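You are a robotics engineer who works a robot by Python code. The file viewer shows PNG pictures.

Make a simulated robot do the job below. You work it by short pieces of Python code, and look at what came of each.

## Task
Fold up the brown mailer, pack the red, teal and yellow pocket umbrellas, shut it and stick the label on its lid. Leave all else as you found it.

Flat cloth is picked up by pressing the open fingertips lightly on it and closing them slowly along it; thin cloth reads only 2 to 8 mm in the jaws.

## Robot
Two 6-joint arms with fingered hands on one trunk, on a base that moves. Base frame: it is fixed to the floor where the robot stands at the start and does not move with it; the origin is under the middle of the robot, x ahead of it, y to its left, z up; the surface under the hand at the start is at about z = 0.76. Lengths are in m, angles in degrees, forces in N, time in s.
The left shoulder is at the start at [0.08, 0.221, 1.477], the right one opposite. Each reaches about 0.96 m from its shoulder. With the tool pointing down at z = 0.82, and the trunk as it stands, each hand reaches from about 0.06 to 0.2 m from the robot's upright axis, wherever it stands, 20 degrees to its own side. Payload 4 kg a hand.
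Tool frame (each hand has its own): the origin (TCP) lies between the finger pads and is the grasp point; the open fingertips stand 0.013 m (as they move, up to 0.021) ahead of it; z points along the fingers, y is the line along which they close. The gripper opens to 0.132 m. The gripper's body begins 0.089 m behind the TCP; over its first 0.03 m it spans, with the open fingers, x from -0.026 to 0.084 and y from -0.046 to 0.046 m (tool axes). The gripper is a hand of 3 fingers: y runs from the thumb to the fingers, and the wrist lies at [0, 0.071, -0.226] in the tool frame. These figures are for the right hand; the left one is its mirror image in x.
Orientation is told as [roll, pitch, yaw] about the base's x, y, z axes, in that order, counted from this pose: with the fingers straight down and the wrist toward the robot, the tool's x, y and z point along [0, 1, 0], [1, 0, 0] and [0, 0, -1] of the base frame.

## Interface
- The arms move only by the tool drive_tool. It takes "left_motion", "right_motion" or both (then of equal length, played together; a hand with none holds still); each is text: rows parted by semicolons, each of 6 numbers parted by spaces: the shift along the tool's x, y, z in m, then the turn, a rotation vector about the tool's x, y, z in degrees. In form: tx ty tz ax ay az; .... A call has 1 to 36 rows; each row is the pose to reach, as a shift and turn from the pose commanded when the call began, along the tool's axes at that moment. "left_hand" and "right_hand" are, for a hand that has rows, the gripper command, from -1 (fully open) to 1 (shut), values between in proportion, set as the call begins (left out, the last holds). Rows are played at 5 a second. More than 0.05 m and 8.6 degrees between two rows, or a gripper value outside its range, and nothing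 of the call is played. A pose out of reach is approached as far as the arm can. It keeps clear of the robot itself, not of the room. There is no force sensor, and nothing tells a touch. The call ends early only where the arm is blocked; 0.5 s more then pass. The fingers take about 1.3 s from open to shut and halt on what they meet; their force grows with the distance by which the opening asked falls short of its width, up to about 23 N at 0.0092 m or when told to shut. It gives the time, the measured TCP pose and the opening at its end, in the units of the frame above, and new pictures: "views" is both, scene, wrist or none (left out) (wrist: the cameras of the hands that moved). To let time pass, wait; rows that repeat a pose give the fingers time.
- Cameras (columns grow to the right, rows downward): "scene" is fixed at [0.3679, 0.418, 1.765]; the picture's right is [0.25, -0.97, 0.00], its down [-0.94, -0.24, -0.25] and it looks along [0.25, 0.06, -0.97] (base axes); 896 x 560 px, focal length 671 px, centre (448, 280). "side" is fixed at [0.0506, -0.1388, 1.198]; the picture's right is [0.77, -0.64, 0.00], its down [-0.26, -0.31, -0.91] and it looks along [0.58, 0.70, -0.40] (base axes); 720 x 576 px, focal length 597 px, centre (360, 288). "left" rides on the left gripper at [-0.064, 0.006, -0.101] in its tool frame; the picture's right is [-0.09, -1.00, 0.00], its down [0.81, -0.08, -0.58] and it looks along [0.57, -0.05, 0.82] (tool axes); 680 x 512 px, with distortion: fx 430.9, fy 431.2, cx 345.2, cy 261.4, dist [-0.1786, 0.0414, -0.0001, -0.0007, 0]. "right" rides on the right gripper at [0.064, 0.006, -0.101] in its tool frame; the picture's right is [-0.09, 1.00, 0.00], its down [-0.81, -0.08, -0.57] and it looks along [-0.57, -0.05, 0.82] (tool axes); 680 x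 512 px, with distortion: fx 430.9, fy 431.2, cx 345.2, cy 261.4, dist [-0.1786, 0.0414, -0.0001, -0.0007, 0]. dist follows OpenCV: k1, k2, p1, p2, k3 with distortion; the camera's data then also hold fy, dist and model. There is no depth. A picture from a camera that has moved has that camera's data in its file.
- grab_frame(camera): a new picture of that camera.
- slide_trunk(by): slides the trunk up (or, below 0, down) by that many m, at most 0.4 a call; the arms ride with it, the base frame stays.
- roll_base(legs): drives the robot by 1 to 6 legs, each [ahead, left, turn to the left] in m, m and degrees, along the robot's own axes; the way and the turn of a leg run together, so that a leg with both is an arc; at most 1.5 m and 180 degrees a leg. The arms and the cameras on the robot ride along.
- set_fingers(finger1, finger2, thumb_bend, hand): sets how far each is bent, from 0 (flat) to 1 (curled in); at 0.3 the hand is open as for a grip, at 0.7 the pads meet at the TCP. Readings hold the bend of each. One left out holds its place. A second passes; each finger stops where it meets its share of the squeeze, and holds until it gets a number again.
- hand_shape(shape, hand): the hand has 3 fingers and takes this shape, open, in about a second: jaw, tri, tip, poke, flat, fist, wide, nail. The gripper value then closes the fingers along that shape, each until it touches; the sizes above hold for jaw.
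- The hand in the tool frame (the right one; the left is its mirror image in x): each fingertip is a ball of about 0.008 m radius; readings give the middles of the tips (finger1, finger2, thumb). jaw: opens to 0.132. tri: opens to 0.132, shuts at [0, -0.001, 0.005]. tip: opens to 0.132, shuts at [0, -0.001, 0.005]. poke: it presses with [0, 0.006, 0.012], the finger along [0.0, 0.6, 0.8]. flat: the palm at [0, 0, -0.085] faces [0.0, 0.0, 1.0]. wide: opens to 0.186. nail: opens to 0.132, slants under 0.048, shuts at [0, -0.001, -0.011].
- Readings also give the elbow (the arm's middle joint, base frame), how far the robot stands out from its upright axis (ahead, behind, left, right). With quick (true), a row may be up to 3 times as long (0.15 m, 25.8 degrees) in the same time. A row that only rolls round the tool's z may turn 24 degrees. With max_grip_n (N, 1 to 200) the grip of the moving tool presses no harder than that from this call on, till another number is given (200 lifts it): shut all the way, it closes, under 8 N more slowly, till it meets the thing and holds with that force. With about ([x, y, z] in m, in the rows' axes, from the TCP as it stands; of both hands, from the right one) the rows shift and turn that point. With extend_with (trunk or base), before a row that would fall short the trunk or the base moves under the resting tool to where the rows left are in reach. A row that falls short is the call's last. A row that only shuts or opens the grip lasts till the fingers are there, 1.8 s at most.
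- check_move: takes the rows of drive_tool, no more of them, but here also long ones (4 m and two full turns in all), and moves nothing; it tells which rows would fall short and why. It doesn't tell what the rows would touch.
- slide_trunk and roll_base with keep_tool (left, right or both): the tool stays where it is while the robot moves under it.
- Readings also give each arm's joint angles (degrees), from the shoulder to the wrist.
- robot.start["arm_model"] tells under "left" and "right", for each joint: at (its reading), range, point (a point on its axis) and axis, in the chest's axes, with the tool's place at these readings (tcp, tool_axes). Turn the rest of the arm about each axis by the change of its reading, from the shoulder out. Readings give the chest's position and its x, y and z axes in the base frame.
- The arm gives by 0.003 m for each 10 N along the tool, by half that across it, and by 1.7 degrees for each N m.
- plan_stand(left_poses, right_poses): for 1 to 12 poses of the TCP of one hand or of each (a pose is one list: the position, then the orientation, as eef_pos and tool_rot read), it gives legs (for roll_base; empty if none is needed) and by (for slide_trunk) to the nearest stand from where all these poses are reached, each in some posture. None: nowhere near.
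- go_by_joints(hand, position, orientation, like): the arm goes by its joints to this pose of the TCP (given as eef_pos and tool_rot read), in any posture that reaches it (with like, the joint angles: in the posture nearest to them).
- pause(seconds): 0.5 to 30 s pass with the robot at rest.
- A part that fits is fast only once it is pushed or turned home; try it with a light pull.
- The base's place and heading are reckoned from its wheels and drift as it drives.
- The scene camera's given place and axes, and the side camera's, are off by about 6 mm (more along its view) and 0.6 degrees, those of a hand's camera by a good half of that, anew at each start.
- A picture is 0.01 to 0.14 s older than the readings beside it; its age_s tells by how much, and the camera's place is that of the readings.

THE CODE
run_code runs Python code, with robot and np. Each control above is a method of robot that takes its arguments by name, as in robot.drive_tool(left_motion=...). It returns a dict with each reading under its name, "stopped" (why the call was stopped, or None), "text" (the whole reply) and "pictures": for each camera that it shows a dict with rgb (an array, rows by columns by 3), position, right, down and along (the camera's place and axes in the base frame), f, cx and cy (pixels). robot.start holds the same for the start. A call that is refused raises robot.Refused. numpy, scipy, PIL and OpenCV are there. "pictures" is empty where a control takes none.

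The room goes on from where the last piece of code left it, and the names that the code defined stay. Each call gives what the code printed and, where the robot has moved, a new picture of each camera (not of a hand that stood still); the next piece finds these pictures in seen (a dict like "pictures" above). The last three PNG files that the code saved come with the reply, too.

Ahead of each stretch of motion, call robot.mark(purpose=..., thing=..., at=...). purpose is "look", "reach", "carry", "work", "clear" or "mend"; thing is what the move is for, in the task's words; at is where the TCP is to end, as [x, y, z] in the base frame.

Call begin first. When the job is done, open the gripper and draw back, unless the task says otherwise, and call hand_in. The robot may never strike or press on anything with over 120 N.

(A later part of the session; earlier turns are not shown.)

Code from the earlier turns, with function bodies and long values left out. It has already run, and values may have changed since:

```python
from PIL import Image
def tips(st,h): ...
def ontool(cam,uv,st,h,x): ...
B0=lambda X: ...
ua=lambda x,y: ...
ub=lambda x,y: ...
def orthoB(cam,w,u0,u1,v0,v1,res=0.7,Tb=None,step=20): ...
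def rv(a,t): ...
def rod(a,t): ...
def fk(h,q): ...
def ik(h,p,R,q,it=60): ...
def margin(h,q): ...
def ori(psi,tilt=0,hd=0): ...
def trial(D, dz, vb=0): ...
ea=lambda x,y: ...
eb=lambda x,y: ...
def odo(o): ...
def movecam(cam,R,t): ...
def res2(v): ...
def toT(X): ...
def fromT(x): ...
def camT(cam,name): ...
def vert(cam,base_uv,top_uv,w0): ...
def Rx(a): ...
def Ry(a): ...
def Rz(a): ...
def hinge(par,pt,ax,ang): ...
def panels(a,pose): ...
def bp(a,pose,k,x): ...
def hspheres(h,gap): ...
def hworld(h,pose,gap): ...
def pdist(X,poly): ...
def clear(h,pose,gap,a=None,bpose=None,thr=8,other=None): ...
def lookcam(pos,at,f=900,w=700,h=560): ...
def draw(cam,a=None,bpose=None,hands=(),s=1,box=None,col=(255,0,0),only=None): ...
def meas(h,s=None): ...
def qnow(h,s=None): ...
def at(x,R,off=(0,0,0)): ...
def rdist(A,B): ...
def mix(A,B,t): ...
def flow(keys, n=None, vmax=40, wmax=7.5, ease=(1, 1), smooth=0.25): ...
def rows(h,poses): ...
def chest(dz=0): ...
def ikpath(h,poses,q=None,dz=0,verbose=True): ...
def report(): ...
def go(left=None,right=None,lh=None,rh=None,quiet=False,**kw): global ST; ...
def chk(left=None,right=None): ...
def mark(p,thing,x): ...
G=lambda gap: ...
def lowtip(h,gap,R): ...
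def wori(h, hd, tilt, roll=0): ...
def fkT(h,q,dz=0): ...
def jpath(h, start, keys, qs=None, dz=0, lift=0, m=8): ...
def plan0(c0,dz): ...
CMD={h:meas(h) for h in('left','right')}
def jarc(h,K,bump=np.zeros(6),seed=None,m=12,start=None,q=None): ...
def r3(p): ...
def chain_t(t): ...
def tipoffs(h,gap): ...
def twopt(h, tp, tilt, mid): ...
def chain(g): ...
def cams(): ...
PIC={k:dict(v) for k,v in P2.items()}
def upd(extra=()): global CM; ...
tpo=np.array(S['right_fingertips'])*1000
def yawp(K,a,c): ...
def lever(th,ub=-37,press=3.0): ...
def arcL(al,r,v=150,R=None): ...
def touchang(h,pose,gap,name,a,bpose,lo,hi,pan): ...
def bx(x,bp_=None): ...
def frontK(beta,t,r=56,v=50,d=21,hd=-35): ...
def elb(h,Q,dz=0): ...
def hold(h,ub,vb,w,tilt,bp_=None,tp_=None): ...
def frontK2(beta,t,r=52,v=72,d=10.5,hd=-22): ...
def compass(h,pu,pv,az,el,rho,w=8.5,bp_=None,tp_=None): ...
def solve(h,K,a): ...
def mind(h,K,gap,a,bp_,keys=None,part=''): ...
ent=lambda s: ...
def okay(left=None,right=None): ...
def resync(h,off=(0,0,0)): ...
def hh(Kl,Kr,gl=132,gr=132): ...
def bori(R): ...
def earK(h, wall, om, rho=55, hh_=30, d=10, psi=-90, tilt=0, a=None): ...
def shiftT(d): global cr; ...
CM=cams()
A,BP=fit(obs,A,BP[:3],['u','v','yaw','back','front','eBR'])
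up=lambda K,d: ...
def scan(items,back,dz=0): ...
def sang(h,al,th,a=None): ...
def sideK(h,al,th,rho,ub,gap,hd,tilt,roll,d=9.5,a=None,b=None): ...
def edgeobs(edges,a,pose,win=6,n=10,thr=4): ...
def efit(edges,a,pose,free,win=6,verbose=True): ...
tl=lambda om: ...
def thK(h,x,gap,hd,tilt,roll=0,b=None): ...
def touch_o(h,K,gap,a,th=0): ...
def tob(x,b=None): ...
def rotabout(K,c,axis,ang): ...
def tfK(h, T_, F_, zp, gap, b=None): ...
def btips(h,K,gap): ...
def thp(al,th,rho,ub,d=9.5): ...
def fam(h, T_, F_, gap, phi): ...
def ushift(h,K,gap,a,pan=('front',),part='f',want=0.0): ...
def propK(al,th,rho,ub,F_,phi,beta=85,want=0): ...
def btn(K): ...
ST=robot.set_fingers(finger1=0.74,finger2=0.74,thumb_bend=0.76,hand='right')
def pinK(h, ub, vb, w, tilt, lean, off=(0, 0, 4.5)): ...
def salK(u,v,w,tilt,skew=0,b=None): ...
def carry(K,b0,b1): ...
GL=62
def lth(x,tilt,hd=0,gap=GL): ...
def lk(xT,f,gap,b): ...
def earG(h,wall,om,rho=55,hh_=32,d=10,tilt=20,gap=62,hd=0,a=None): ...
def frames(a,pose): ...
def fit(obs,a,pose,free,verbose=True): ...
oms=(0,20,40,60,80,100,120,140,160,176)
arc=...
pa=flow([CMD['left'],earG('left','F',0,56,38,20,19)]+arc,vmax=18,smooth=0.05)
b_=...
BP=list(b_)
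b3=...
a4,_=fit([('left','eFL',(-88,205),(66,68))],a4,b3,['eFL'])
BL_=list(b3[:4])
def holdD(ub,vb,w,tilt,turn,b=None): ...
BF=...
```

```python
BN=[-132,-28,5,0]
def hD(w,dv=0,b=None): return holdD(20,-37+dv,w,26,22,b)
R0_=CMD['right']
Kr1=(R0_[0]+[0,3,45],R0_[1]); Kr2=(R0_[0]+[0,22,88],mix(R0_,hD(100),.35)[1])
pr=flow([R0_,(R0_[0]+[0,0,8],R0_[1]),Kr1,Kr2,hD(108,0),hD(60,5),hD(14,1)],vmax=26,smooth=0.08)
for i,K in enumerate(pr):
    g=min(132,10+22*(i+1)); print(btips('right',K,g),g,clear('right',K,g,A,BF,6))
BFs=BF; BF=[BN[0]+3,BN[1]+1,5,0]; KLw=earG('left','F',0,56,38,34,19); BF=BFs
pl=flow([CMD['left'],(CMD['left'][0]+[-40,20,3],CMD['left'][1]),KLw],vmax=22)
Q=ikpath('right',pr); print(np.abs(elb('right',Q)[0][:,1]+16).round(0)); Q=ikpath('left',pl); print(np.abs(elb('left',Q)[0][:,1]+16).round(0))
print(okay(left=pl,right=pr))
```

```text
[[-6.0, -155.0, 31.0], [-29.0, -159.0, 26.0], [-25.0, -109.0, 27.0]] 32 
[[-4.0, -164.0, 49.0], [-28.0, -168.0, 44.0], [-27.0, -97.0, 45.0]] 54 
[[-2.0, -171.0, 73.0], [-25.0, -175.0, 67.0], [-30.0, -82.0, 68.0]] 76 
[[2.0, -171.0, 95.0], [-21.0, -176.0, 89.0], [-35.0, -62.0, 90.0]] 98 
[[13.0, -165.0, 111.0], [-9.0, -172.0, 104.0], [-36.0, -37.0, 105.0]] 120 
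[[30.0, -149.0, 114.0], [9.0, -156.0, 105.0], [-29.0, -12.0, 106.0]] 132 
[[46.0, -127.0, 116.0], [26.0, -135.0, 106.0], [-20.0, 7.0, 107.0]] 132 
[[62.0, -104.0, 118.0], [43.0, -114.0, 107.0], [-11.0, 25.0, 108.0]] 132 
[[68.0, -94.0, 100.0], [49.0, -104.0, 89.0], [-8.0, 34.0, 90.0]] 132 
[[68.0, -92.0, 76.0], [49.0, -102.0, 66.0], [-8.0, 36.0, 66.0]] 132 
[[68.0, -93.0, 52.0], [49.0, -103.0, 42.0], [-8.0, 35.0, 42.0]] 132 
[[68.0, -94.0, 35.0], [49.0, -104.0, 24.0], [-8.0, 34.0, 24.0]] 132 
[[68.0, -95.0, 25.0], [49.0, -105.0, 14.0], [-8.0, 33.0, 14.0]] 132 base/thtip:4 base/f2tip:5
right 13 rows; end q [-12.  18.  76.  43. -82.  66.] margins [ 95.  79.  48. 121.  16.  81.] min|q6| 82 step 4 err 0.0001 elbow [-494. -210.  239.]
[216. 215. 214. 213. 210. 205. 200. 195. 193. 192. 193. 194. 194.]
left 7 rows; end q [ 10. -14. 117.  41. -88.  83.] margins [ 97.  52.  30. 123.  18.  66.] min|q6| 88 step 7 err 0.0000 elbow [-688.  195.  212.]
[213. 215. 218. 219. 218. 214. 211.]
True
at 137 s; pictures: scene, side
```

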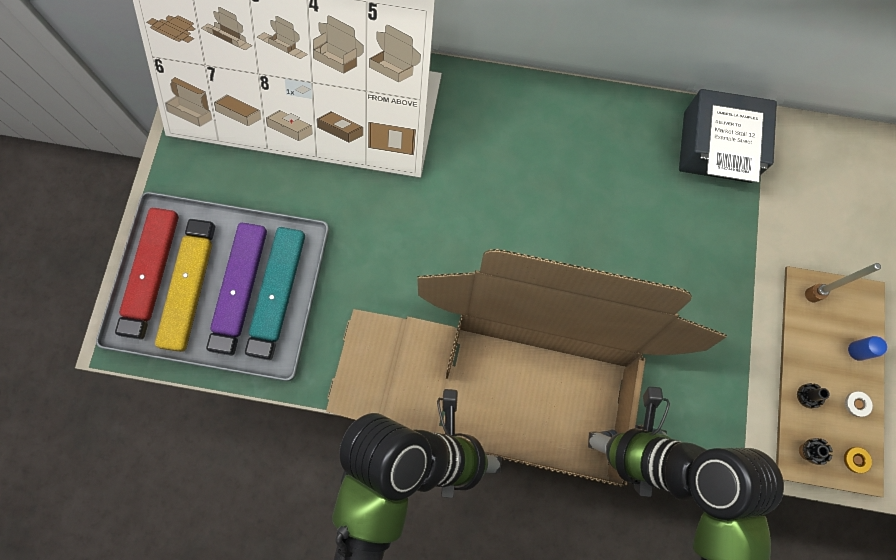

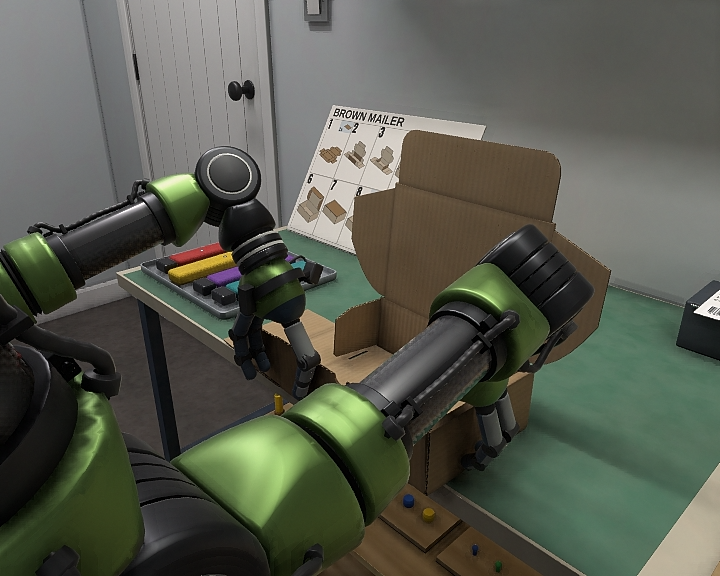

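```python
mark('reach','floor of the mailer',pr[-1][0])
go(left=pl,right=pr,rh=-1)
```

```text
left tcp [-271.3  186.2   39.6] off [0.1 2.  0.9] rot off 0.6 gap 60.7 q [  9. -14. 118.  41. -88.  84.] tips [[-260.9, 225.6, 38.9], [-283.9, 222.9, 30.8], [-266.0, 147.7, 34.6]]
right tcp [-86.2 -47.2  24.9] off [3.9 1.2 4.1] rot off 0.5 gap 131.9 q [-12.  18.  77.  43. -82.  66.] tips [[-45.6, -109.9, 29.0], [-64.5, -118.6, 17.5], [-113.3, 22.2, 17.6]]
t 139.7 stopped None chest z 1.3463
at 140 s; pictures: scene, right, left, side
```

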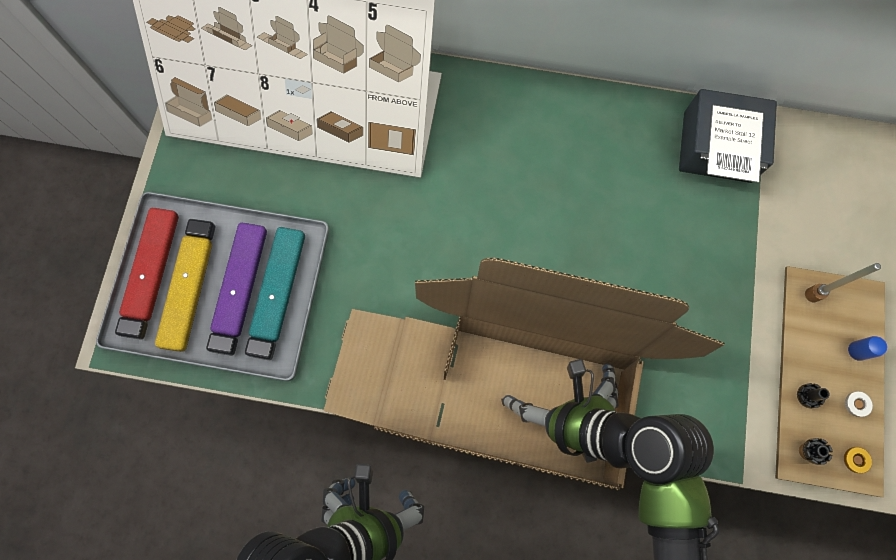

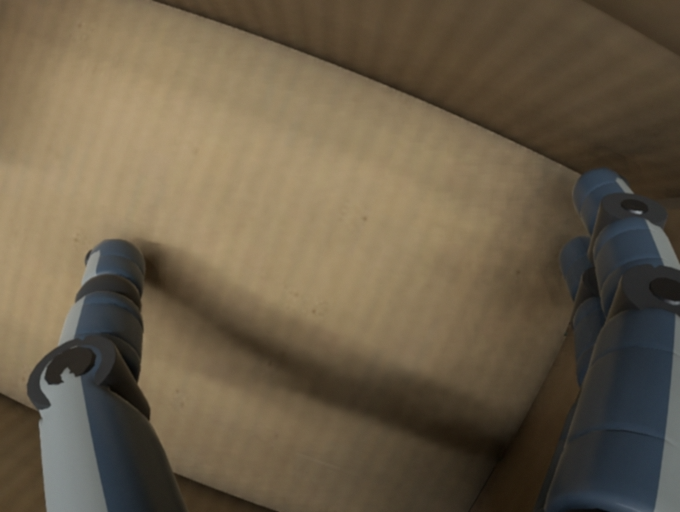

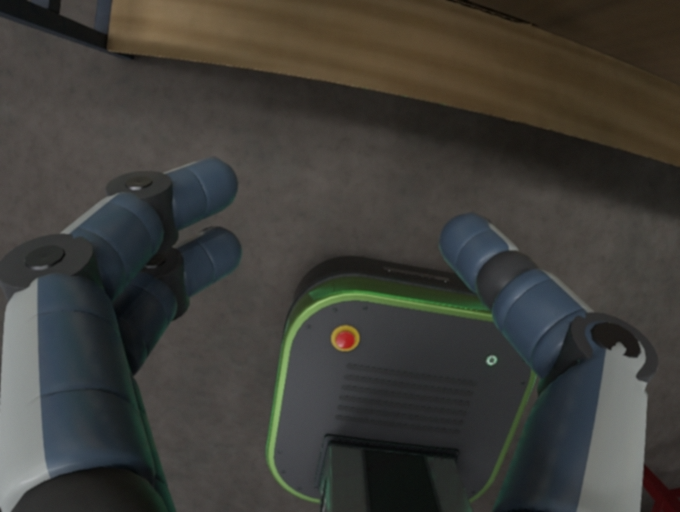

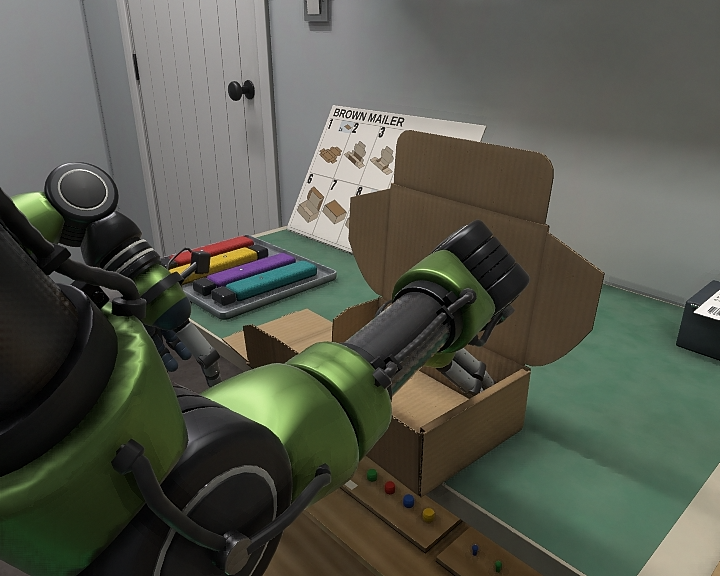

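```python
resync('right'); upd()
a_,b_=efit([('scene','iL',(79,293),(-79,293)),('scene','iL',(79,293),(81.5,240)),('scene','base',(85,0),(85,80)),('scene','iL',(-79,293),(-82,220))],A,BP,['u','v','yaw'],win=6); BP=list(b_)
BF=[BP[0]+2.5,BP[1]-1,BP[2],0]
K1=(CMD['right'][0]+[0,0,-9],CMD['right'][1]); K2=(CMD['right'][0]+[0,0,-15],CMD['right'][1])
K3=carry(K2,BF,[-131,-29,5.5,0])
pr=[mix(CMD['right'],K1,.6),K1,K2,K2]+flow([K2,K3],n=6)
Q=ikpath('right',pr); print(np.abs(elb('right',Q)[0][:,1]+16).round(0))
mark('work','mailer',K3[0])
if okay(right=pr): go(right=pr)
```

```text
{'u': -117.3, 'v': -7.4, 'yaw': -3.9} n 40 rms 0.34
right 10 rows; end q [ -9.  19.  73.  44. -88.  55.] margins [ 95.  84.  71. 120.  27. 106.] min|q6| 80 step 2 err 0.0001 elbow [-488. -216.  242.]
[193. 193. 193. 193. 194. 195. 197. 199. 200. 200.]
left tcp [-271.8  186.5   39.7] off [-0.4  2.4  1. ] rot off 0.6 gap 60.7 q [  9. -14. 118.  41. -88.  84.] tips [[-261.4, 225.9, 39.0], [-284.3, 223.2, 30.9], [-266.5, 148.1, 34.7]]
right tcp [-95.3 -61.2  15.5] off [1.1 1.5 5.6] rot off 0.9 gap 131.8 q [ -9.  18.  74.  45. -88.  56.] tips [[-45.8, -117.1, 19.4], [-63.3, -129.1, 7.9], [-132.5, 3.4, 8.5]]
t 142.2 stopped None chest z 1.3472
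at 142 s; pictures: scene, right, side
```

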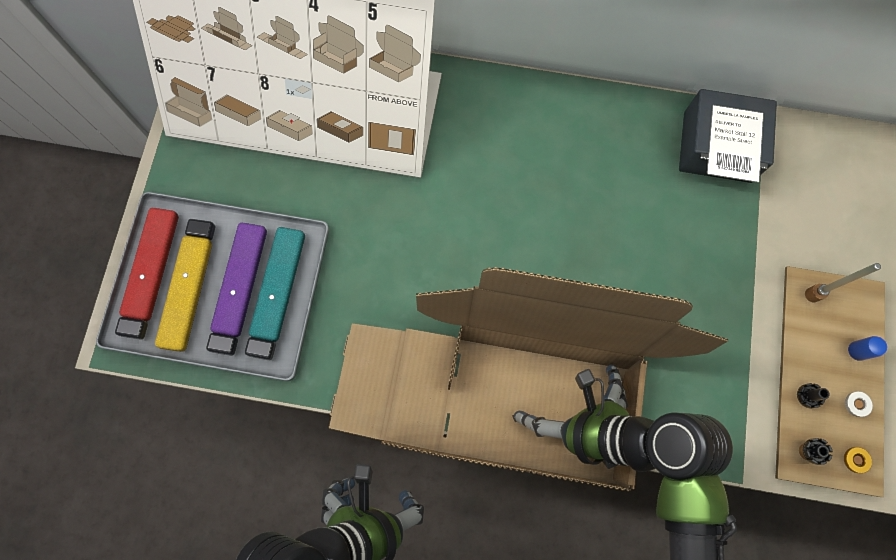

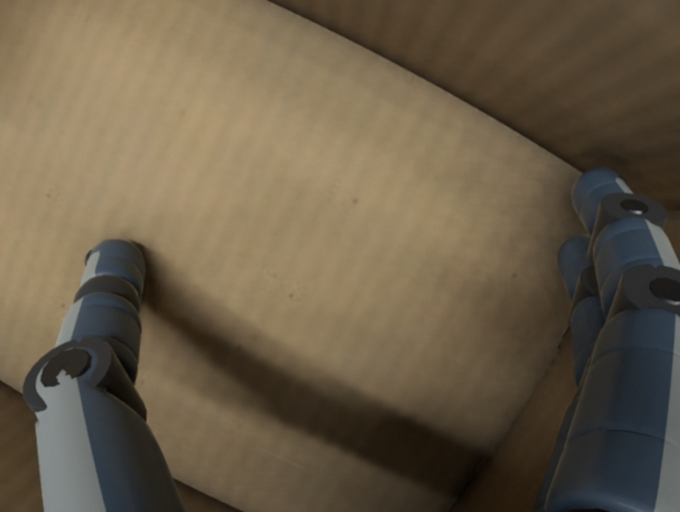

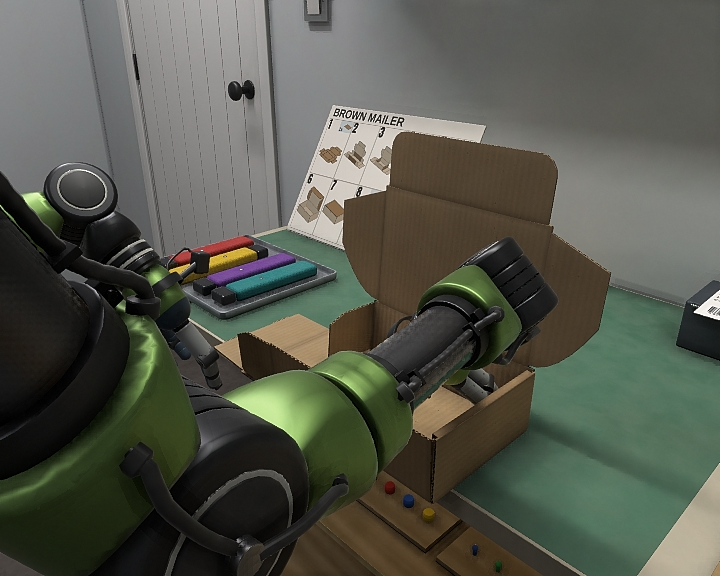

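```python
upd(('left',))
a_,b_=fit([('scene','iL',(79,293),(351,324)),('scene','iL',(-79,293),(330,428)),('scene','oL',(86,210),(406,329)),('scene','oR',(86,-210),(649,362)),('scene','oR',(-86,-210),(634,487))],A,BP,['u','v','yaw'])
a_,b_=efit([('scene','iL',(79,293),(-79,293)),('scene','iL',(79,293),(81.5,240)),('scene','base',(85,0),(85,80)),('scene','iL',(-79,293),(-82,220))],A,b_[:4],['u','v','yaw'],win=4); BP=list(b_)
a3,_=efit([('scene','front',(-162.7,-100),(-162.7,-20)),('scene','front',(-162.7,110),(-162.7,20))],{**A,'front':87},BP,['front'])
a5,_=fit([('scene','wL',(298.5,189.7),(417,296)),('side','wL',(298.5,189.7),(345,197)),('side','wL',(236,189.7),(343,246)),('scene','wR',(298.5,-189.7),(727,341)),('side','lid',(328,120),(387,186))],A,BP,['wL','lid'])
A.update(front=a3['front'],wL=a5['wL'],lid=a5['lid'])
Image.fromarray(draw(CM['scene'],A,BP,s=2.6,box=(310,260,750,520))).save('a.png')
print([tob(x,BP).round(0) for x in toT(tips(ST,'right'))])
```

```text
{'u': -121.2, 'v': -18.9, 'yaw': -0.1} res [1.7 0.8 1.3 3.1 1.5]
{'u': -123.4, 'v': -17.0, 'yaw': -0.7} n 40 rms 0.27
{'front': 88.2} n 20 rms 0.50
{'wL': 11.7, 'lid': 2.9} res [1.3 1.8 4.6 2.1 1. ]
[array([ 79., -99.,  19.]), array([  61., -111.,    8.]), array([-9., 20.,  9.])]
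at 142 s; pictures: a.png
```

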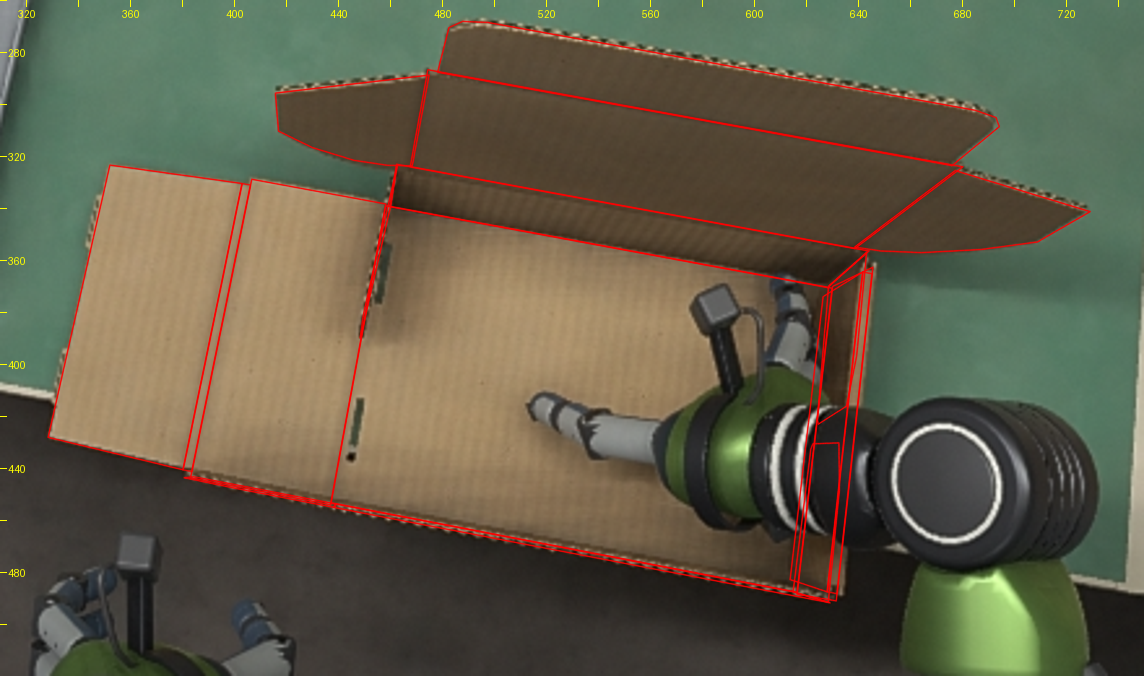

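```python
resync('left'); BF=[-118.0,-16.3,-0.6,0]
oms=(0,20,40,60,80,100)
def farc(oms): return [earG('left','F',om,56,32,np.interp(om,[0,40,80,140,176],[11,13,16,14,10]),np.interp(om,[0,90,174],[18,10,0])) for om in oms]
pa=flow([CMD['left'],earG('left','F',0,56,33,26,18)]+farc(oms),vmax=19,smooth=0.05)
for K in pa[::2]: print(btips('left',K,GL)[2],clear('left',K,GL,{**A,'eFL':180},BF,6,other=(CMD['right'],132)))
for K in farc((140,176)): print(btips('left',K,GL)[2],hh(K,CMD['right'],GL,132))
mark('work','front-left ear of the mailer',pa[-1][0])
if okay(left=pa): go(left=pa)
```

```text
[-145.0, 165.0, 35.0] 
[-121.0, 179.0, 33.0] 
[-89.0, 184.0, 32.0] 
[-57.0, 176.0, 33.0] 
[-34.0, 152.0, 34.0] 
[-28.0, 133.0, 34.0] 
[-39.0, 94.0, 33.0] (62, 'th', 'th')
[-72.0, 72.0, 32.0] (55, 'th', 'th')
left tcp [-145.7  156.    40.2] off [-0.6 -0.1  2.3] rot off 0.5 gap 61.1 q [  4.  12.  91.  41. -94.  90.] tips [[-132.4, 194.4, 36.8], [-156.5, 193.5, 32.7], [-145.8, 115.8, 36.5]]
right tcp [-95.2 -61.3  15.2] off [1.2 1.3 5.3] rot off 0.9 gap 131.8 q [ -9.  18.  74.  45. -88.  56.] tips [[-45.6, -117.2, 19.0], [-62.9, -128.8, 7.9], [-132.5, 3.2, 8.3]]
t 144.9 stopped None chest z 1.3467
at 145 s; pictures: scene, left, side
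```

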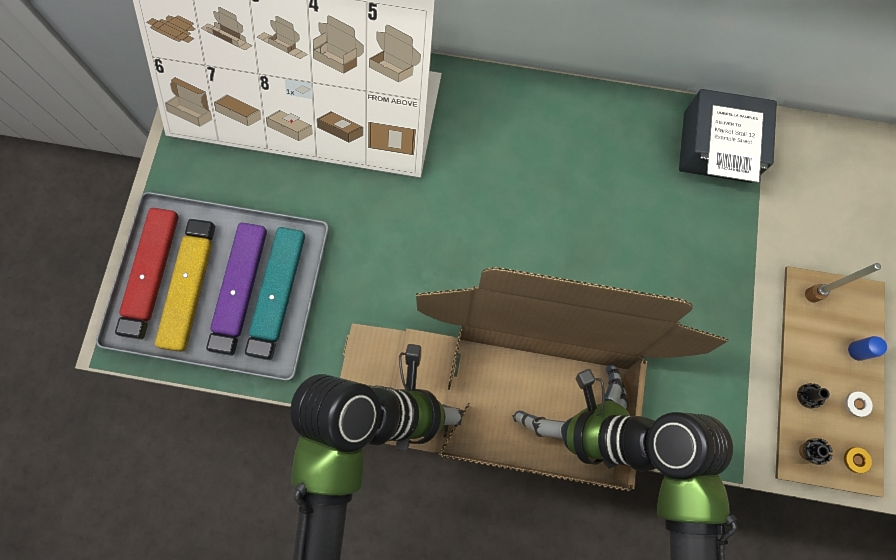

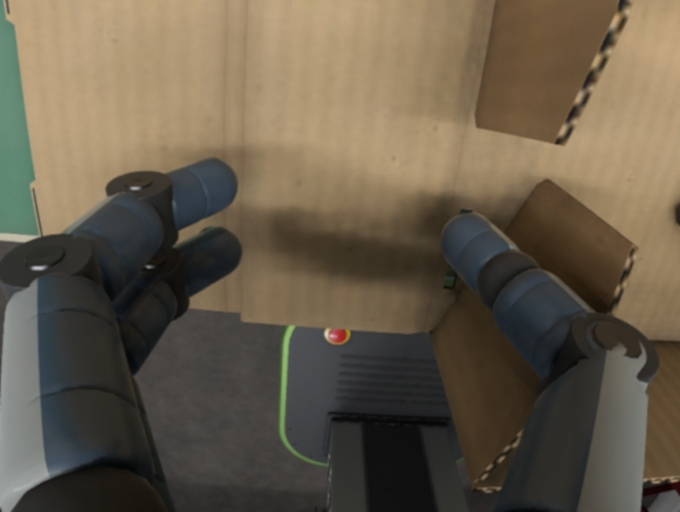

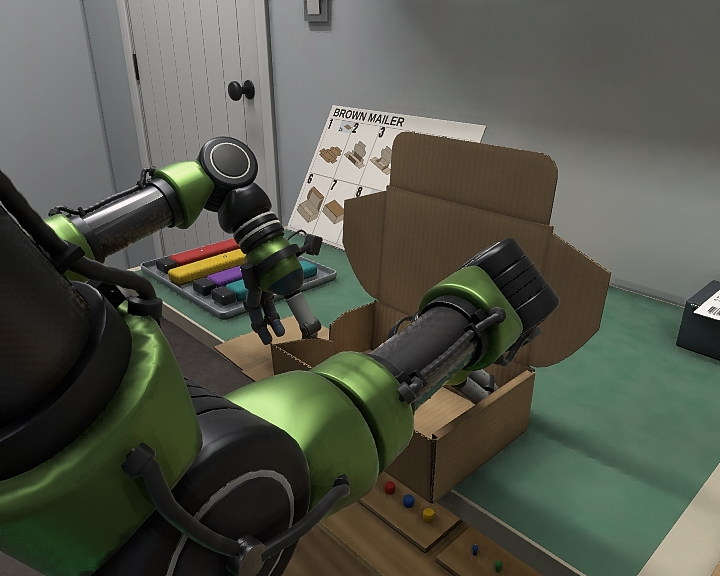

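```python
arc=farc((120,140,160,178))
Kp=(arc[-1][0]+[-22,-2,0],arc[-1][1])
pa=flow([CMD['left']]+arc+[Kp],vmax=16,smooth=0.05)
Q=ikpath('left',pa); print(np.abs(elb('left',Q)[0][:,1]+16).round(0))
mark('work','front-left ear of the mailer',pa[-1][0])
if okay(left=pa): go(left=pa)
```

```text
left 9 rows; end q [ -4.   7.  96.  40. -97. 103.] margins [103.  73.  51. 123.  18.  69.] min|q6| 95 step 2 err 0.0000 elbow [-552.  197.  218.]
[225. 222. 219. 216. 213. 212. 212. 212. 213.]
left tcp [-209.5   91.1   39.1] off [ 3.4 -2.6  2.7] rot off 1.3 gap 62.4 q [ -5.   7.  97.  40. -96. 104.] tips [[-197.4, 129.6, 33.8], [-221.9, 128.4, 33.5], [-209.0, 50.3, 35.0]]
right tcp [-97.2 -59.1  16. ] off [-0.8  3.6  6.1] rot off 0.4 gap 131.9 q [ -9.  18.  75.  44. -89.  56.] tips [[-47.7, -110.6, 18.2], [-64.7, -124.8, 8.0], [-135.1, 5.0, 8.6]]
t 147.4 stopped None chest z 1.3468
at 147 s; pictures: scene, left, side
```

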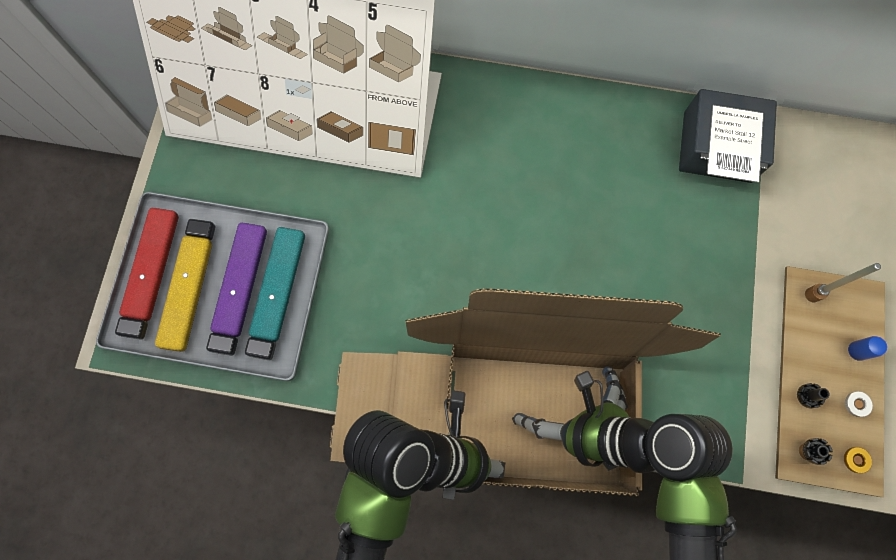

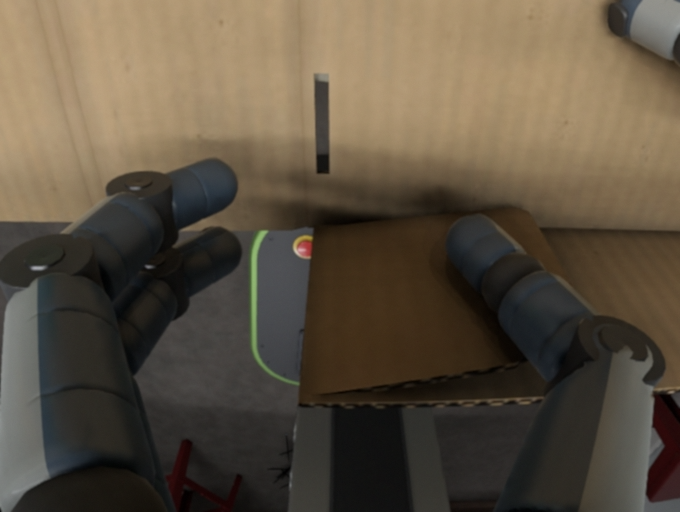

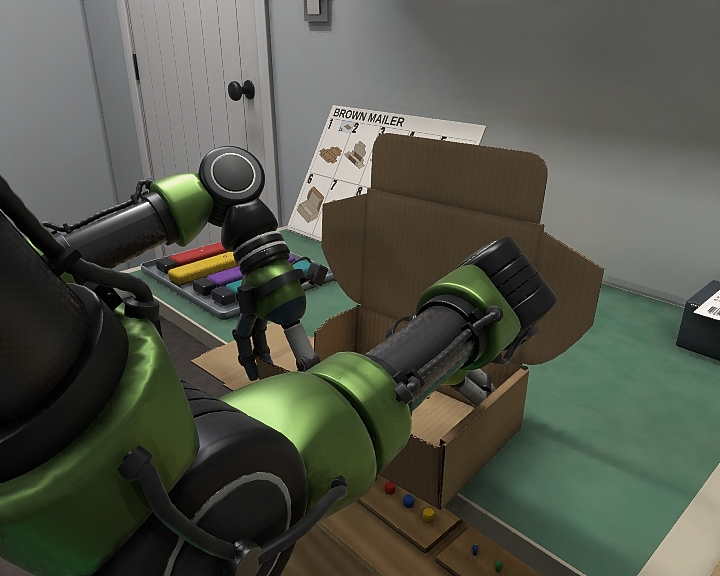

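```python
upd()
a_,b_=fit([('scene','iL',(79,293),(342,352)),('scene','iL',(-79,293),(331,460)),('scene','oL',(86,210),(398,352)),('scene','oR',(86,-210),(642,361)),('scene','oR',(-86,-210),(640,490))],A,BP,['u','v','yaw'])
a_,b_=efit([('scene','iL',(79,293),(-79,293)),('scene','iL',(79,293),(81.5,240)),('scene','base',(85,0),(85,80)),('scene','oL',(86,210),(86,140))],A,b_[:4],['u','v','yaw'],win=4); BP=list(b_)
a3,b3=fit([('left','base',(-28,125),(321,73)),('left','base',(-62,125),(323,173)),('left','base',(-85,128),(313,229))],A,BP,['u','v'])
a4,_=fit([('left','front',(-162.7,128),(300,406))],A,b3,['front'])
A.update(front=a4['front'],eFL=88); BF=list(b3[:4])
print([tob(x,BP).round(0) for x in toT(tips(ST,'right'))],bx([-80,262,0],BP))
Image.fromarray(draw(CM['scene'],A,BP,s=2.6,box=(310,260,750,520))).save('a.png')
ret=[earG('left','F',om,56,33,d,t) for om,d,t in((150,15,4),(120,18,9),(95,22,14))]+[lth((-45,168,46),20,4)]
ks=[CMD['left']]+ret+[lth((-72,208,44),34,14),lth((-106,246,16),55,25),lth((-102,260,-17),70,24),lth((-64,262,-18),74,20)]
pa=flow(ks,vmax=28,smooth=0.08)
for K in pa: print(btips('left',K,GL),clear('left',K,GL,A,BF,10,other=(CMD['right'],132)))
Q=ikpath('left',pa); print(np.abs(elb('left',Q)[0][:,1]+16).round(0),okay(left=pa))
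```

```text
{'u': -135.8, 'v': -19.9, 'yaw': 5.6} res [1.  0.8 0.9 1.6 0.8]
{'u': -137.4, 'v': -19.4, 'yaw': 5.3} n 40 rms 0.44
{'u': -131.2, 'v': -20.4} res [1.5 1.4 2.2]
{'front': 85.8} res [0.4]
[array([ 81., -99.,  18.]), array([  63., -112.,    8.]), array([ 5., 24.,  9.])] [-241.40809465  234.0506888     0.        ]
[[-46.0, 162.0, 34.0], [-70.0, 163.0, 33.0], [-63.0, 84.0, 34.0]] 
[[-32.0, 171.0, 36.0], [-56.0, 171.0, 34.0], [-44.0, 92.0, 36.0]] 
[[-19.0, 194.0, 38.0], [-43.0, 194.0, 35.0], [-31.0, 116.0, 37.0]] eFL/thtip:5 eFL/th:6
[[-19.0, 221.0, 40.0], [-42.0, 221.0, 34.0], [-31.0, 142.0, 38.0]] eFL/th:-10 eFL/thtip:3
[[-27.0, 243.0, 48.0], [-49.0, 244.0, 40.0], [-43.0, 165.0, 45.0]] eFL/th:10
[[-33.0, 259.0, 50.0], [-55.0, 262.0, 39.0], [-55.0, 183.0, 45.0]] 
[[-40.0, 274.0, 50.0], [-60.0, 278.0, 38.0], [-66.0, 199.0, 45.0]] 
[[-46.0, 286.0, 46.0], [-65.0, 291.0, 32.0], [-77.0, 213.0, 40.0]] 
[[-53.0, 296.0, 39.0], [-69.0, 302.0, 22.0], [-87.0, 225.0, 32.0]] 
[[-60.0, 306.0, 32.0], [-74.0, 312.0, 13.0], [-97.0, 236.0, 23.0]] 
[[-66.0, 315.0, 23.0], [-78.0, 321.0, 3.0], [-105.0, 247.0, 13.0]] 
[[-66.0, 323.0, 8.0], [-76.0, 327.0, -13.0], [-104.0, 254.0, -2.0]] 
[[-62.0, 330.0, -5.0], [-69.0, 333.0, -28.0], [-97.0, 260.0, -17.0]] 
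[[-44.0, 333.0, -6.0], [-50.0, 336.0, -29.0], [-76.0, 261.0, -18.0]] iL/th:6 iL/thtip:9
[[-33.0, 334.0, -7.0], [-40.0, 337.0, -30.0], [-64.0, 262.0, -18.0]] iL/th:2 iL/thtip:9 table/f1tip:10
left 15 rows; end q [ 41.  -6.  74.  77. -90. -12.] margins [63. 53. 37. 87. 16. 69.] min|q6| 89 step 12 err 0.0001 elbow [-638.  203.  209.]
[213. 215. 219. 223. 224. 222. 217. 209. 202. 196. 194. 197. 206. 215.
 219.] True
at 147 s; pictures: scene, side, a.png
```

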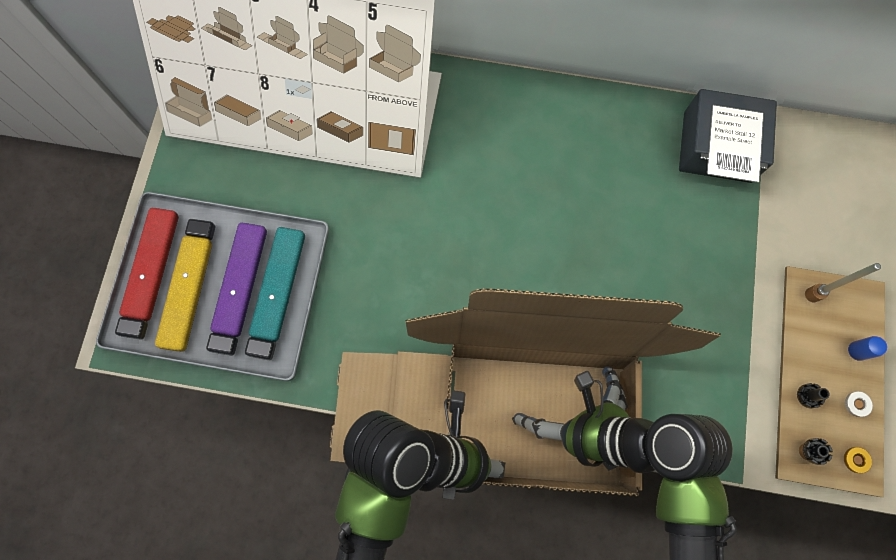

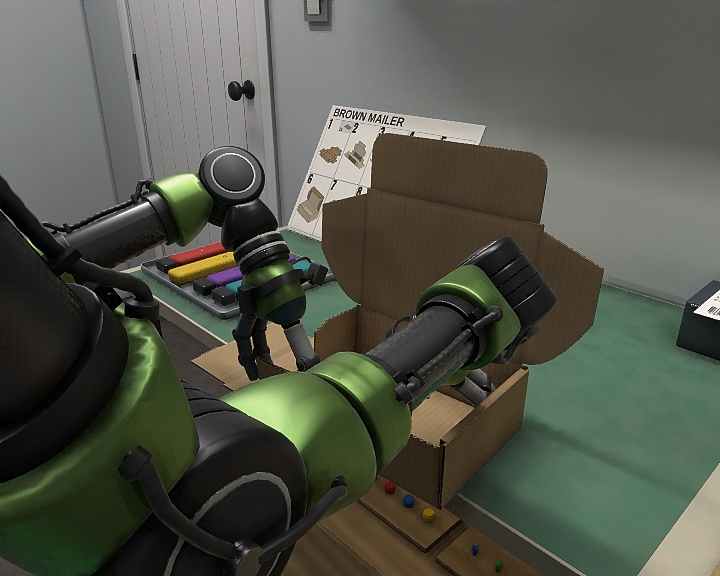

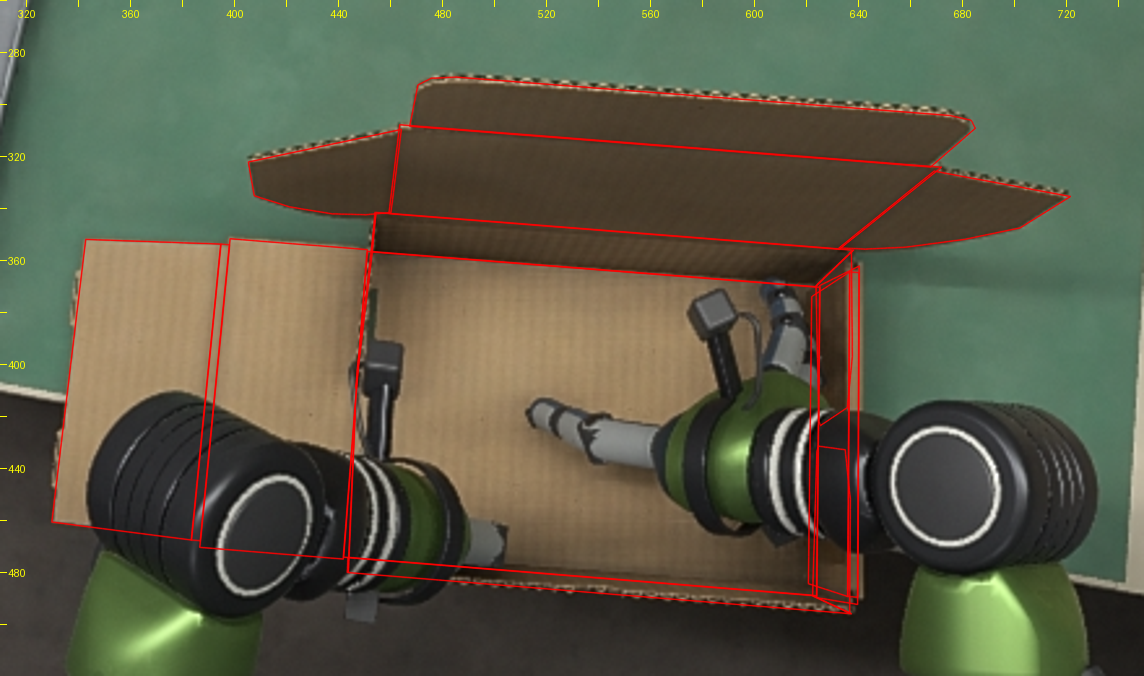

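```python
ks=[CMD['left']]+ret+[lth((-70,208,44),33,18),lth((-106,246,16),54,30),lth((-103,260,-17),70,26),lth((-63,262,-18),74,20)]
pa=flow(ks,vmax=28,smooth=0.08)
print([clear('left',K,GL,A,BF,6) for K in pa[5:]])
Q=ikpath('left',pa); print(np.abs(elb('left',Q)[0][:,1]+16).round(0))
mark('reach','left side wall of the mailer',pa[-1][0])
if okay(left=pa): go(left=pa)
```

```text
['', '', '', '', '', '', '', '', 'iL/th:6', 'iL/th:2']
left 15 rows; end q [ 41.  -6.  74.  77. -90. -12.] margins [63. 56. 39. 87. 12. 69.] min|q6| 89 step 12 err 0.0000 elbow [-637.  204.  209.]
[213. 215. 220. 223. 224. 222. 220. 215. 209. 206. 205. 205. 211. 216.
 220.]
left tcp [-211.   270.6  -16.8] off [ 1.2 -3.   0.1] rot off 0.2 gap 60.3 q [ 40.  -7.  75.  77. -90. -12.] tips [[-193.1, 305.6, -6.3], [-199.6, 306.3, -29.9], [-216.5, 232.1, -17.8]]
right tcp [-96.4 -61.2  15.2] off [-0.   1.4  5.3] rot off 0.7 gap 131.9 q [ -9.  18.  74.  45. -88.  56.] tips [[-46.4, -117.5, 19.9], [-63.9, -129.0, 7.1], [-133.8, 3.2, 8.3]]
t 151.9 stopped None chest z 1.3469
at 152 s; pictures: scene, left, side
```

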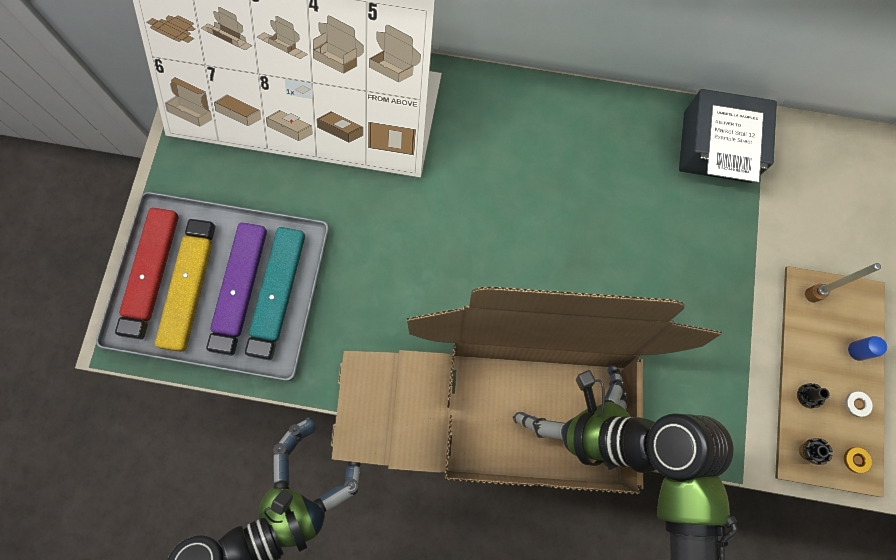

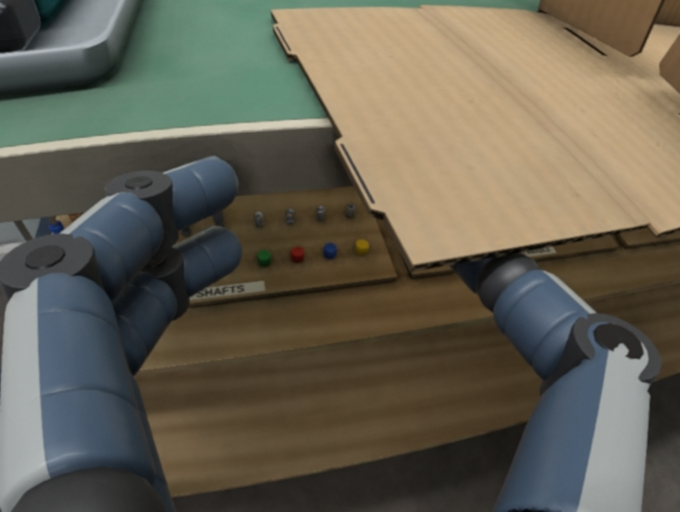

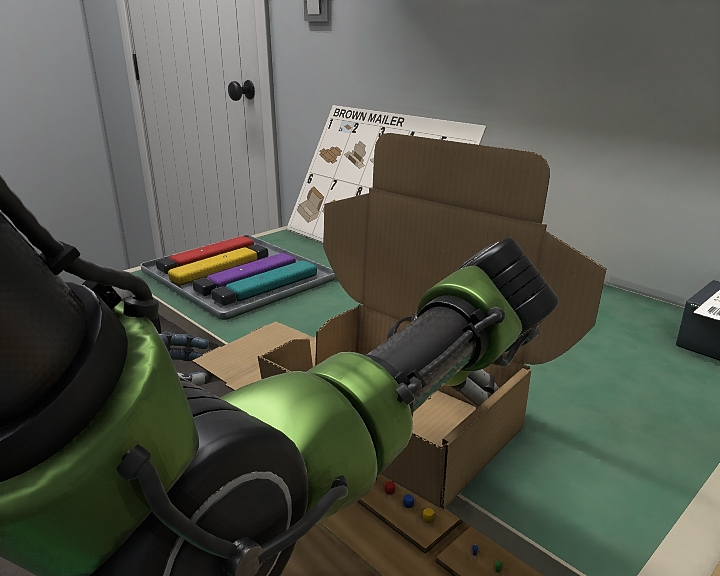

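```python
upd()
a_,b_=efit([('scene','iL',(79,293),(-79,293)),('scene','iL',(79,293),(81.5,240)),('scene','base',(85,0),(85,80)),('scene','oL',(86,210),(86,140)),('scene','oL',(-86,210),(-86,140))],A,BP,['u','v','yaw'],win=4); BP=list(b_)
a3,b3=fit([('left','iL',(-79,293),(413,264)),('left','oL',(-86,210),(655,232)),('left','iL',(79,293),(272,10))],A,BP,['u','v'])
a4,_=fit([('side','eFL',(-145,208),(309,340)),('side','eBL',(145,208),(316,333))],A,BP,['eFL','eBL'])
a5,_=fit([('scene','wL',(298.5,189.7),(408,320)),('side','wL',(298.5,189.7),(324,200)),('side','wL',(236,189.7),(323,250)),('scene','wR',(298.5,-189.7),(721,334)),('side','lid',(328,120),(372,187))],A,BP,['wL','lid'])
A.update(wL=a5['wL'],lid=a5['lid']); print(panels(A,[0,0,0])['wL'].round(0).tolist())
BF=[b3[0],b3[1],BP[2],0]; GS=34
def foldK(h,al,th,rho,ub,hd,tilt,lean,gap=GS,d=9.5):
    s=1 if h=='left' else -1
    x=bp(sang(h,al,th),BF,'iL' if s>0 else 'iR',[ub,s*(215+rho),-d])
    return at(x,Rz(BF[2])@Rx(s*lean)@wori(h,-s*hd,tilt,0),tipoffs(h,gap)[2])
def touch_i(h,K,gap,a,al):
    n,c,r=hworld(h,K,gap); m=np.array([x.startswith('th') for x in n]); sd='L' if h=='left' else 'R'
    for x in np.arange(178,-10,-1.):
        if (pdist(c[m],panels(sang(h,al,x,a),BF)['i'+sd])-r[m]-0.9).min()<0: return x
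spec=[(0,0,53,-62,20,74,0),(13,0,52,-58,22,70,0),(26,0,52,-46,24,64,-4),(40,0,51,-32,25,56,-10),(55,0,50,-18,24,47,-16),(70,0,48,-6,21,39,-22),(84,5,46,2,17,32,-26),(90,20,45,5,12,27,-27),(90,45,41,5,7,23,-26),(90,70,33,5,3,21,-23),(90,92,29,5,0,20,-19),(90,108,30,5,0,20,-14)]
KS=[foldK('left',*s_) for s_ in spec]
Q=ikpath('left',KS); E=np.abs(elb('left',Q)[0][:,1]+16).round(0)
for s_,K,e in zip(spec,KS,E):
    a=sang('left',s_[0],s_[1]); print(s_[:2],btips('left',K,GS),e,touch_o('left',K,GS,A) if s_[0]<90 else touch_i('left',K,GS,A,90),[x for x in clear('left',K,GS,a,BF,8,other=(CMD['right'],132)).split() if '/th' not in x])
```

```text
{'u': -135.2, 'v': -20.5, 'yaw': 5.3} n 50 rms 0.46
{'u': -128.2, 'v': -23.3} res [2.1 4.8 2. ]
{'eFL': 92.3, 'eBL': 87.9} res [0.8 4.1]
{'wL': 13.0, 'lid': 2.4} res [1.3 2.  3.9 2.  1. ]
[[95.0, 120.0, 80.0], [92.0, 133.0, 83.0], [89.0, 150.0, 94.0], [86.0, 172.0, 120.0], [85.0, 188.0, 151.0], [90.0, 188.0, 214.0], [107.0, 120.0, 236.0]]
left 12 rows; end q [  2.   5. 100.  52. -80.  92.] margins [68. 58. 47. 87. 18. 80.] min|q6| 80 step 15 err 0.0000 elbow [-564.  205.  216.]
(0, 0) [[-41.0, 314.0, 2.0], [-47.0, 316.0, -21.0], [-62.0, 268.0, -10.0]] 213.0 (np.float64(2.0), 'th', 34) []
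(13, 0) [[-35.0, 311.0, 32.0], [-42.0, 314.0, 10.0], [-58.0, 266.0, 21.0]] 210.0 (np.float64(17.0), 'th', 33) []
(26, 0) [[-20.0, 302.0, 59.0], [-30.0, 305.0, 37.0], [-46.0, 257.0, 51.0]] 217.0 (np.float64(33.0), 'th', 31) []
(40, 0) [[-4.0, 284.0, 82.0], [-16.0, 286.0, 61.0], [-32.0, 240.0, 80.0]] 227.0 (np.float64(49.0), 'th', 30) []
(55, 0) [[11.0, 259.0, 101.0], [-4.0, 260.0, 82.0], [-18.0, 215.0, 105.0]] 235.0 (np.float64(63.0), 'th', 30) []
(70, 0) [[21.0, 228.0, 111.0], [4.0, 228.0, 95.0], [-6.0, 185.0, 121.0]] 239.0 (np.float64(75.0), 'th', 30) []
(84, 5) [[27.0, 193.0, 115.0], [7.0, 192.0, 101.0], [2.0, 149.0, 130.0]] 238.0 (np.float64(87.0), 'th', 32) []
(90, 20) [[26.0, 167.0, 113.0], [5.0, 166.0, 101.0], [5.0, 123.0, 130.0]] 234.0 20.0 []
(90, 45) [[22.0, 152.0, 102.0], [0.0, 150.0, 92.0], [5.0, 106.0, 120.0]] 230.0 45.0 []
(90, 70) [[19.0, 147.0, 88.0], [-3.0, 145.0, 79.0], [5.0, 100.0, 104.0]] 227.0 70.0 ['oL/f2tip:5', 'rL/f2tip:5']
(90, 92) [[17.0, 147.0, 78.0], [-6.0, 144.0, 70.0], [5.0, 98.0, 91.0]] 224.0 92.0 ['eFL/f2tip:5', 'eBL/f1tip:8', 'oL/f2tip:4', 'oL/f1tip:7', 'oL/f2:8', 'rL/f1tip:7', 'rL/f2tip:7']
(90, 108) [[17.0, 145.0, 73.0], [-6.0, 143.0, 65.0], [5.0, 95.0, 82.0]] 221.0 108.0 ['eFL/f2tip:4', 'eFL/f2:7', 'eBL/f1tip:5', 'oL/f2tip:3', 'oL/f1tip:5', 'oL/f2:6', 'rL/f1tip:6']
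at 152 s; pictures: none, as the robot has not moved
```

```python
BF=[-129,-22,5.3,0]; KS=[foldK('left',*s_) for s_ in spec]
pl=flow([CMD['left']]+KS[:7],vmax=24,wmax=7.5,smooth=0.05)
print(len(pl))
mark('work','left side wall of the mailer',pl[-1][0])
if okay(left=pl): go(left=pl,lh=G(GS))
```

```text
11
left tcp [-136.3  150.7  122.5] off [ 1.5 -0.5  0.4] rot off 0.2 gap 33.5 q [ 17.   3.  99.  75. -92.  65.] tips [[-118.7, 171.3, 114.9], [-138.5, 169.5, 101.6], [-139.5, 127.7, 130.1]]
right tcp [-95.9 -61.2  15.2] off [0.5 1.5 5.3] rot off 0.8 gap 131.9 q [ -9.  18.  74.  45. -88.  56.] tips [[-46.3, -117.3, 19.6], [-64.2, -128.8, 7.6], [-133.8, 3.5, 8.0]]
t 154.7 stopped None chest z 1.3463
at 155 s; pictures: scene, left, side
```

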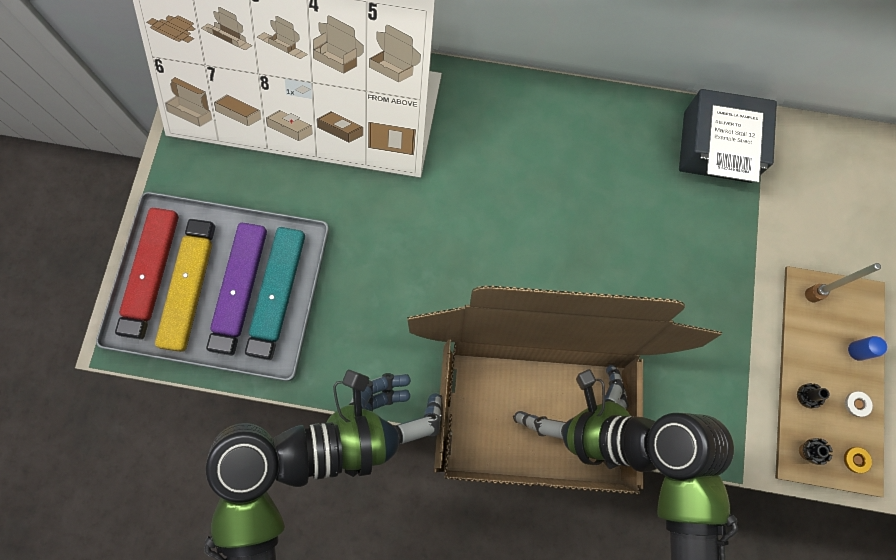

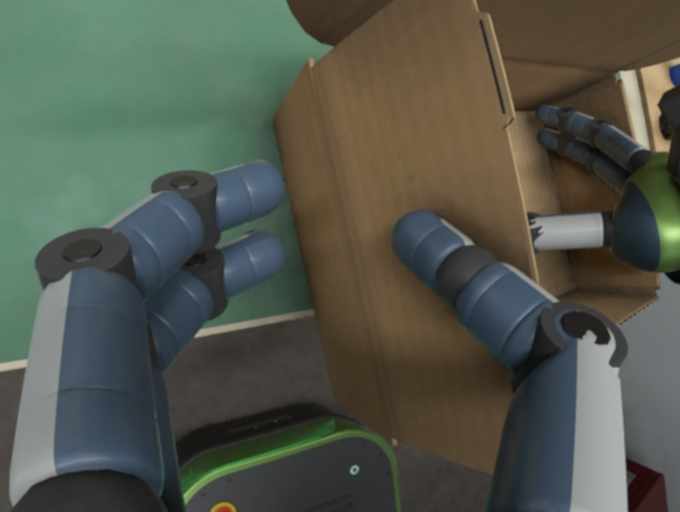

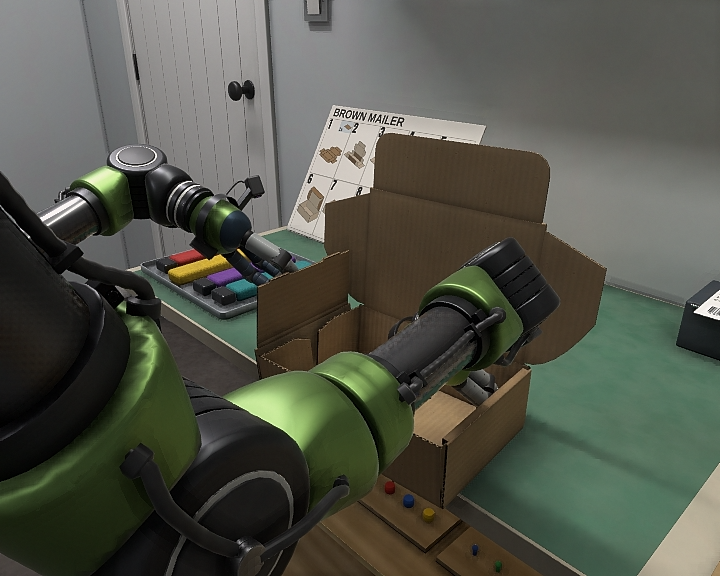

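```python
pl=flow([CMD['left']]+KS[7:],vmax=14,wmax=6,smooth=0.05)
mark('work','left inner wall of the mailer',pl[-1][0])
if okay(left=pl): go(left=pl); print([tob(x).round(0) for x in toT(tips(ST,'left'))])
PIC['right']=dict(robot.grab_frame(camera='right')['pictures']['right'])
```

```text
left tcp [-136.3   98.6   82. ] off [0.2 0.3 2.2] rot off 0.5 gap 35.9 q [  2.   5. 101.  52. -80.  93.] tips [[-126.0, 123.7, 74.6], [-148.6, 119.5, 67.5], [-132.7, 71.4, 84.7]]
right tcp [-95.9 -61.1  14.9] off [0.5 1.6 5. ] rot off 0.8 gap 131.4 q [ -9.  18.  75.  45. -88.  56.] tips [[-45.4, -117.4, 18.8], [-64.3, -128.8, 7.4], [-134.0, 3.1, 8.9]]
t 156.9 stopped None chest z 1.3463
[array([ 16., 145.,  75.]), array([ -6., 143.,  67.]), array([ 5., 93., 85.])]
at 157 s; pictures: scene, left, side
```

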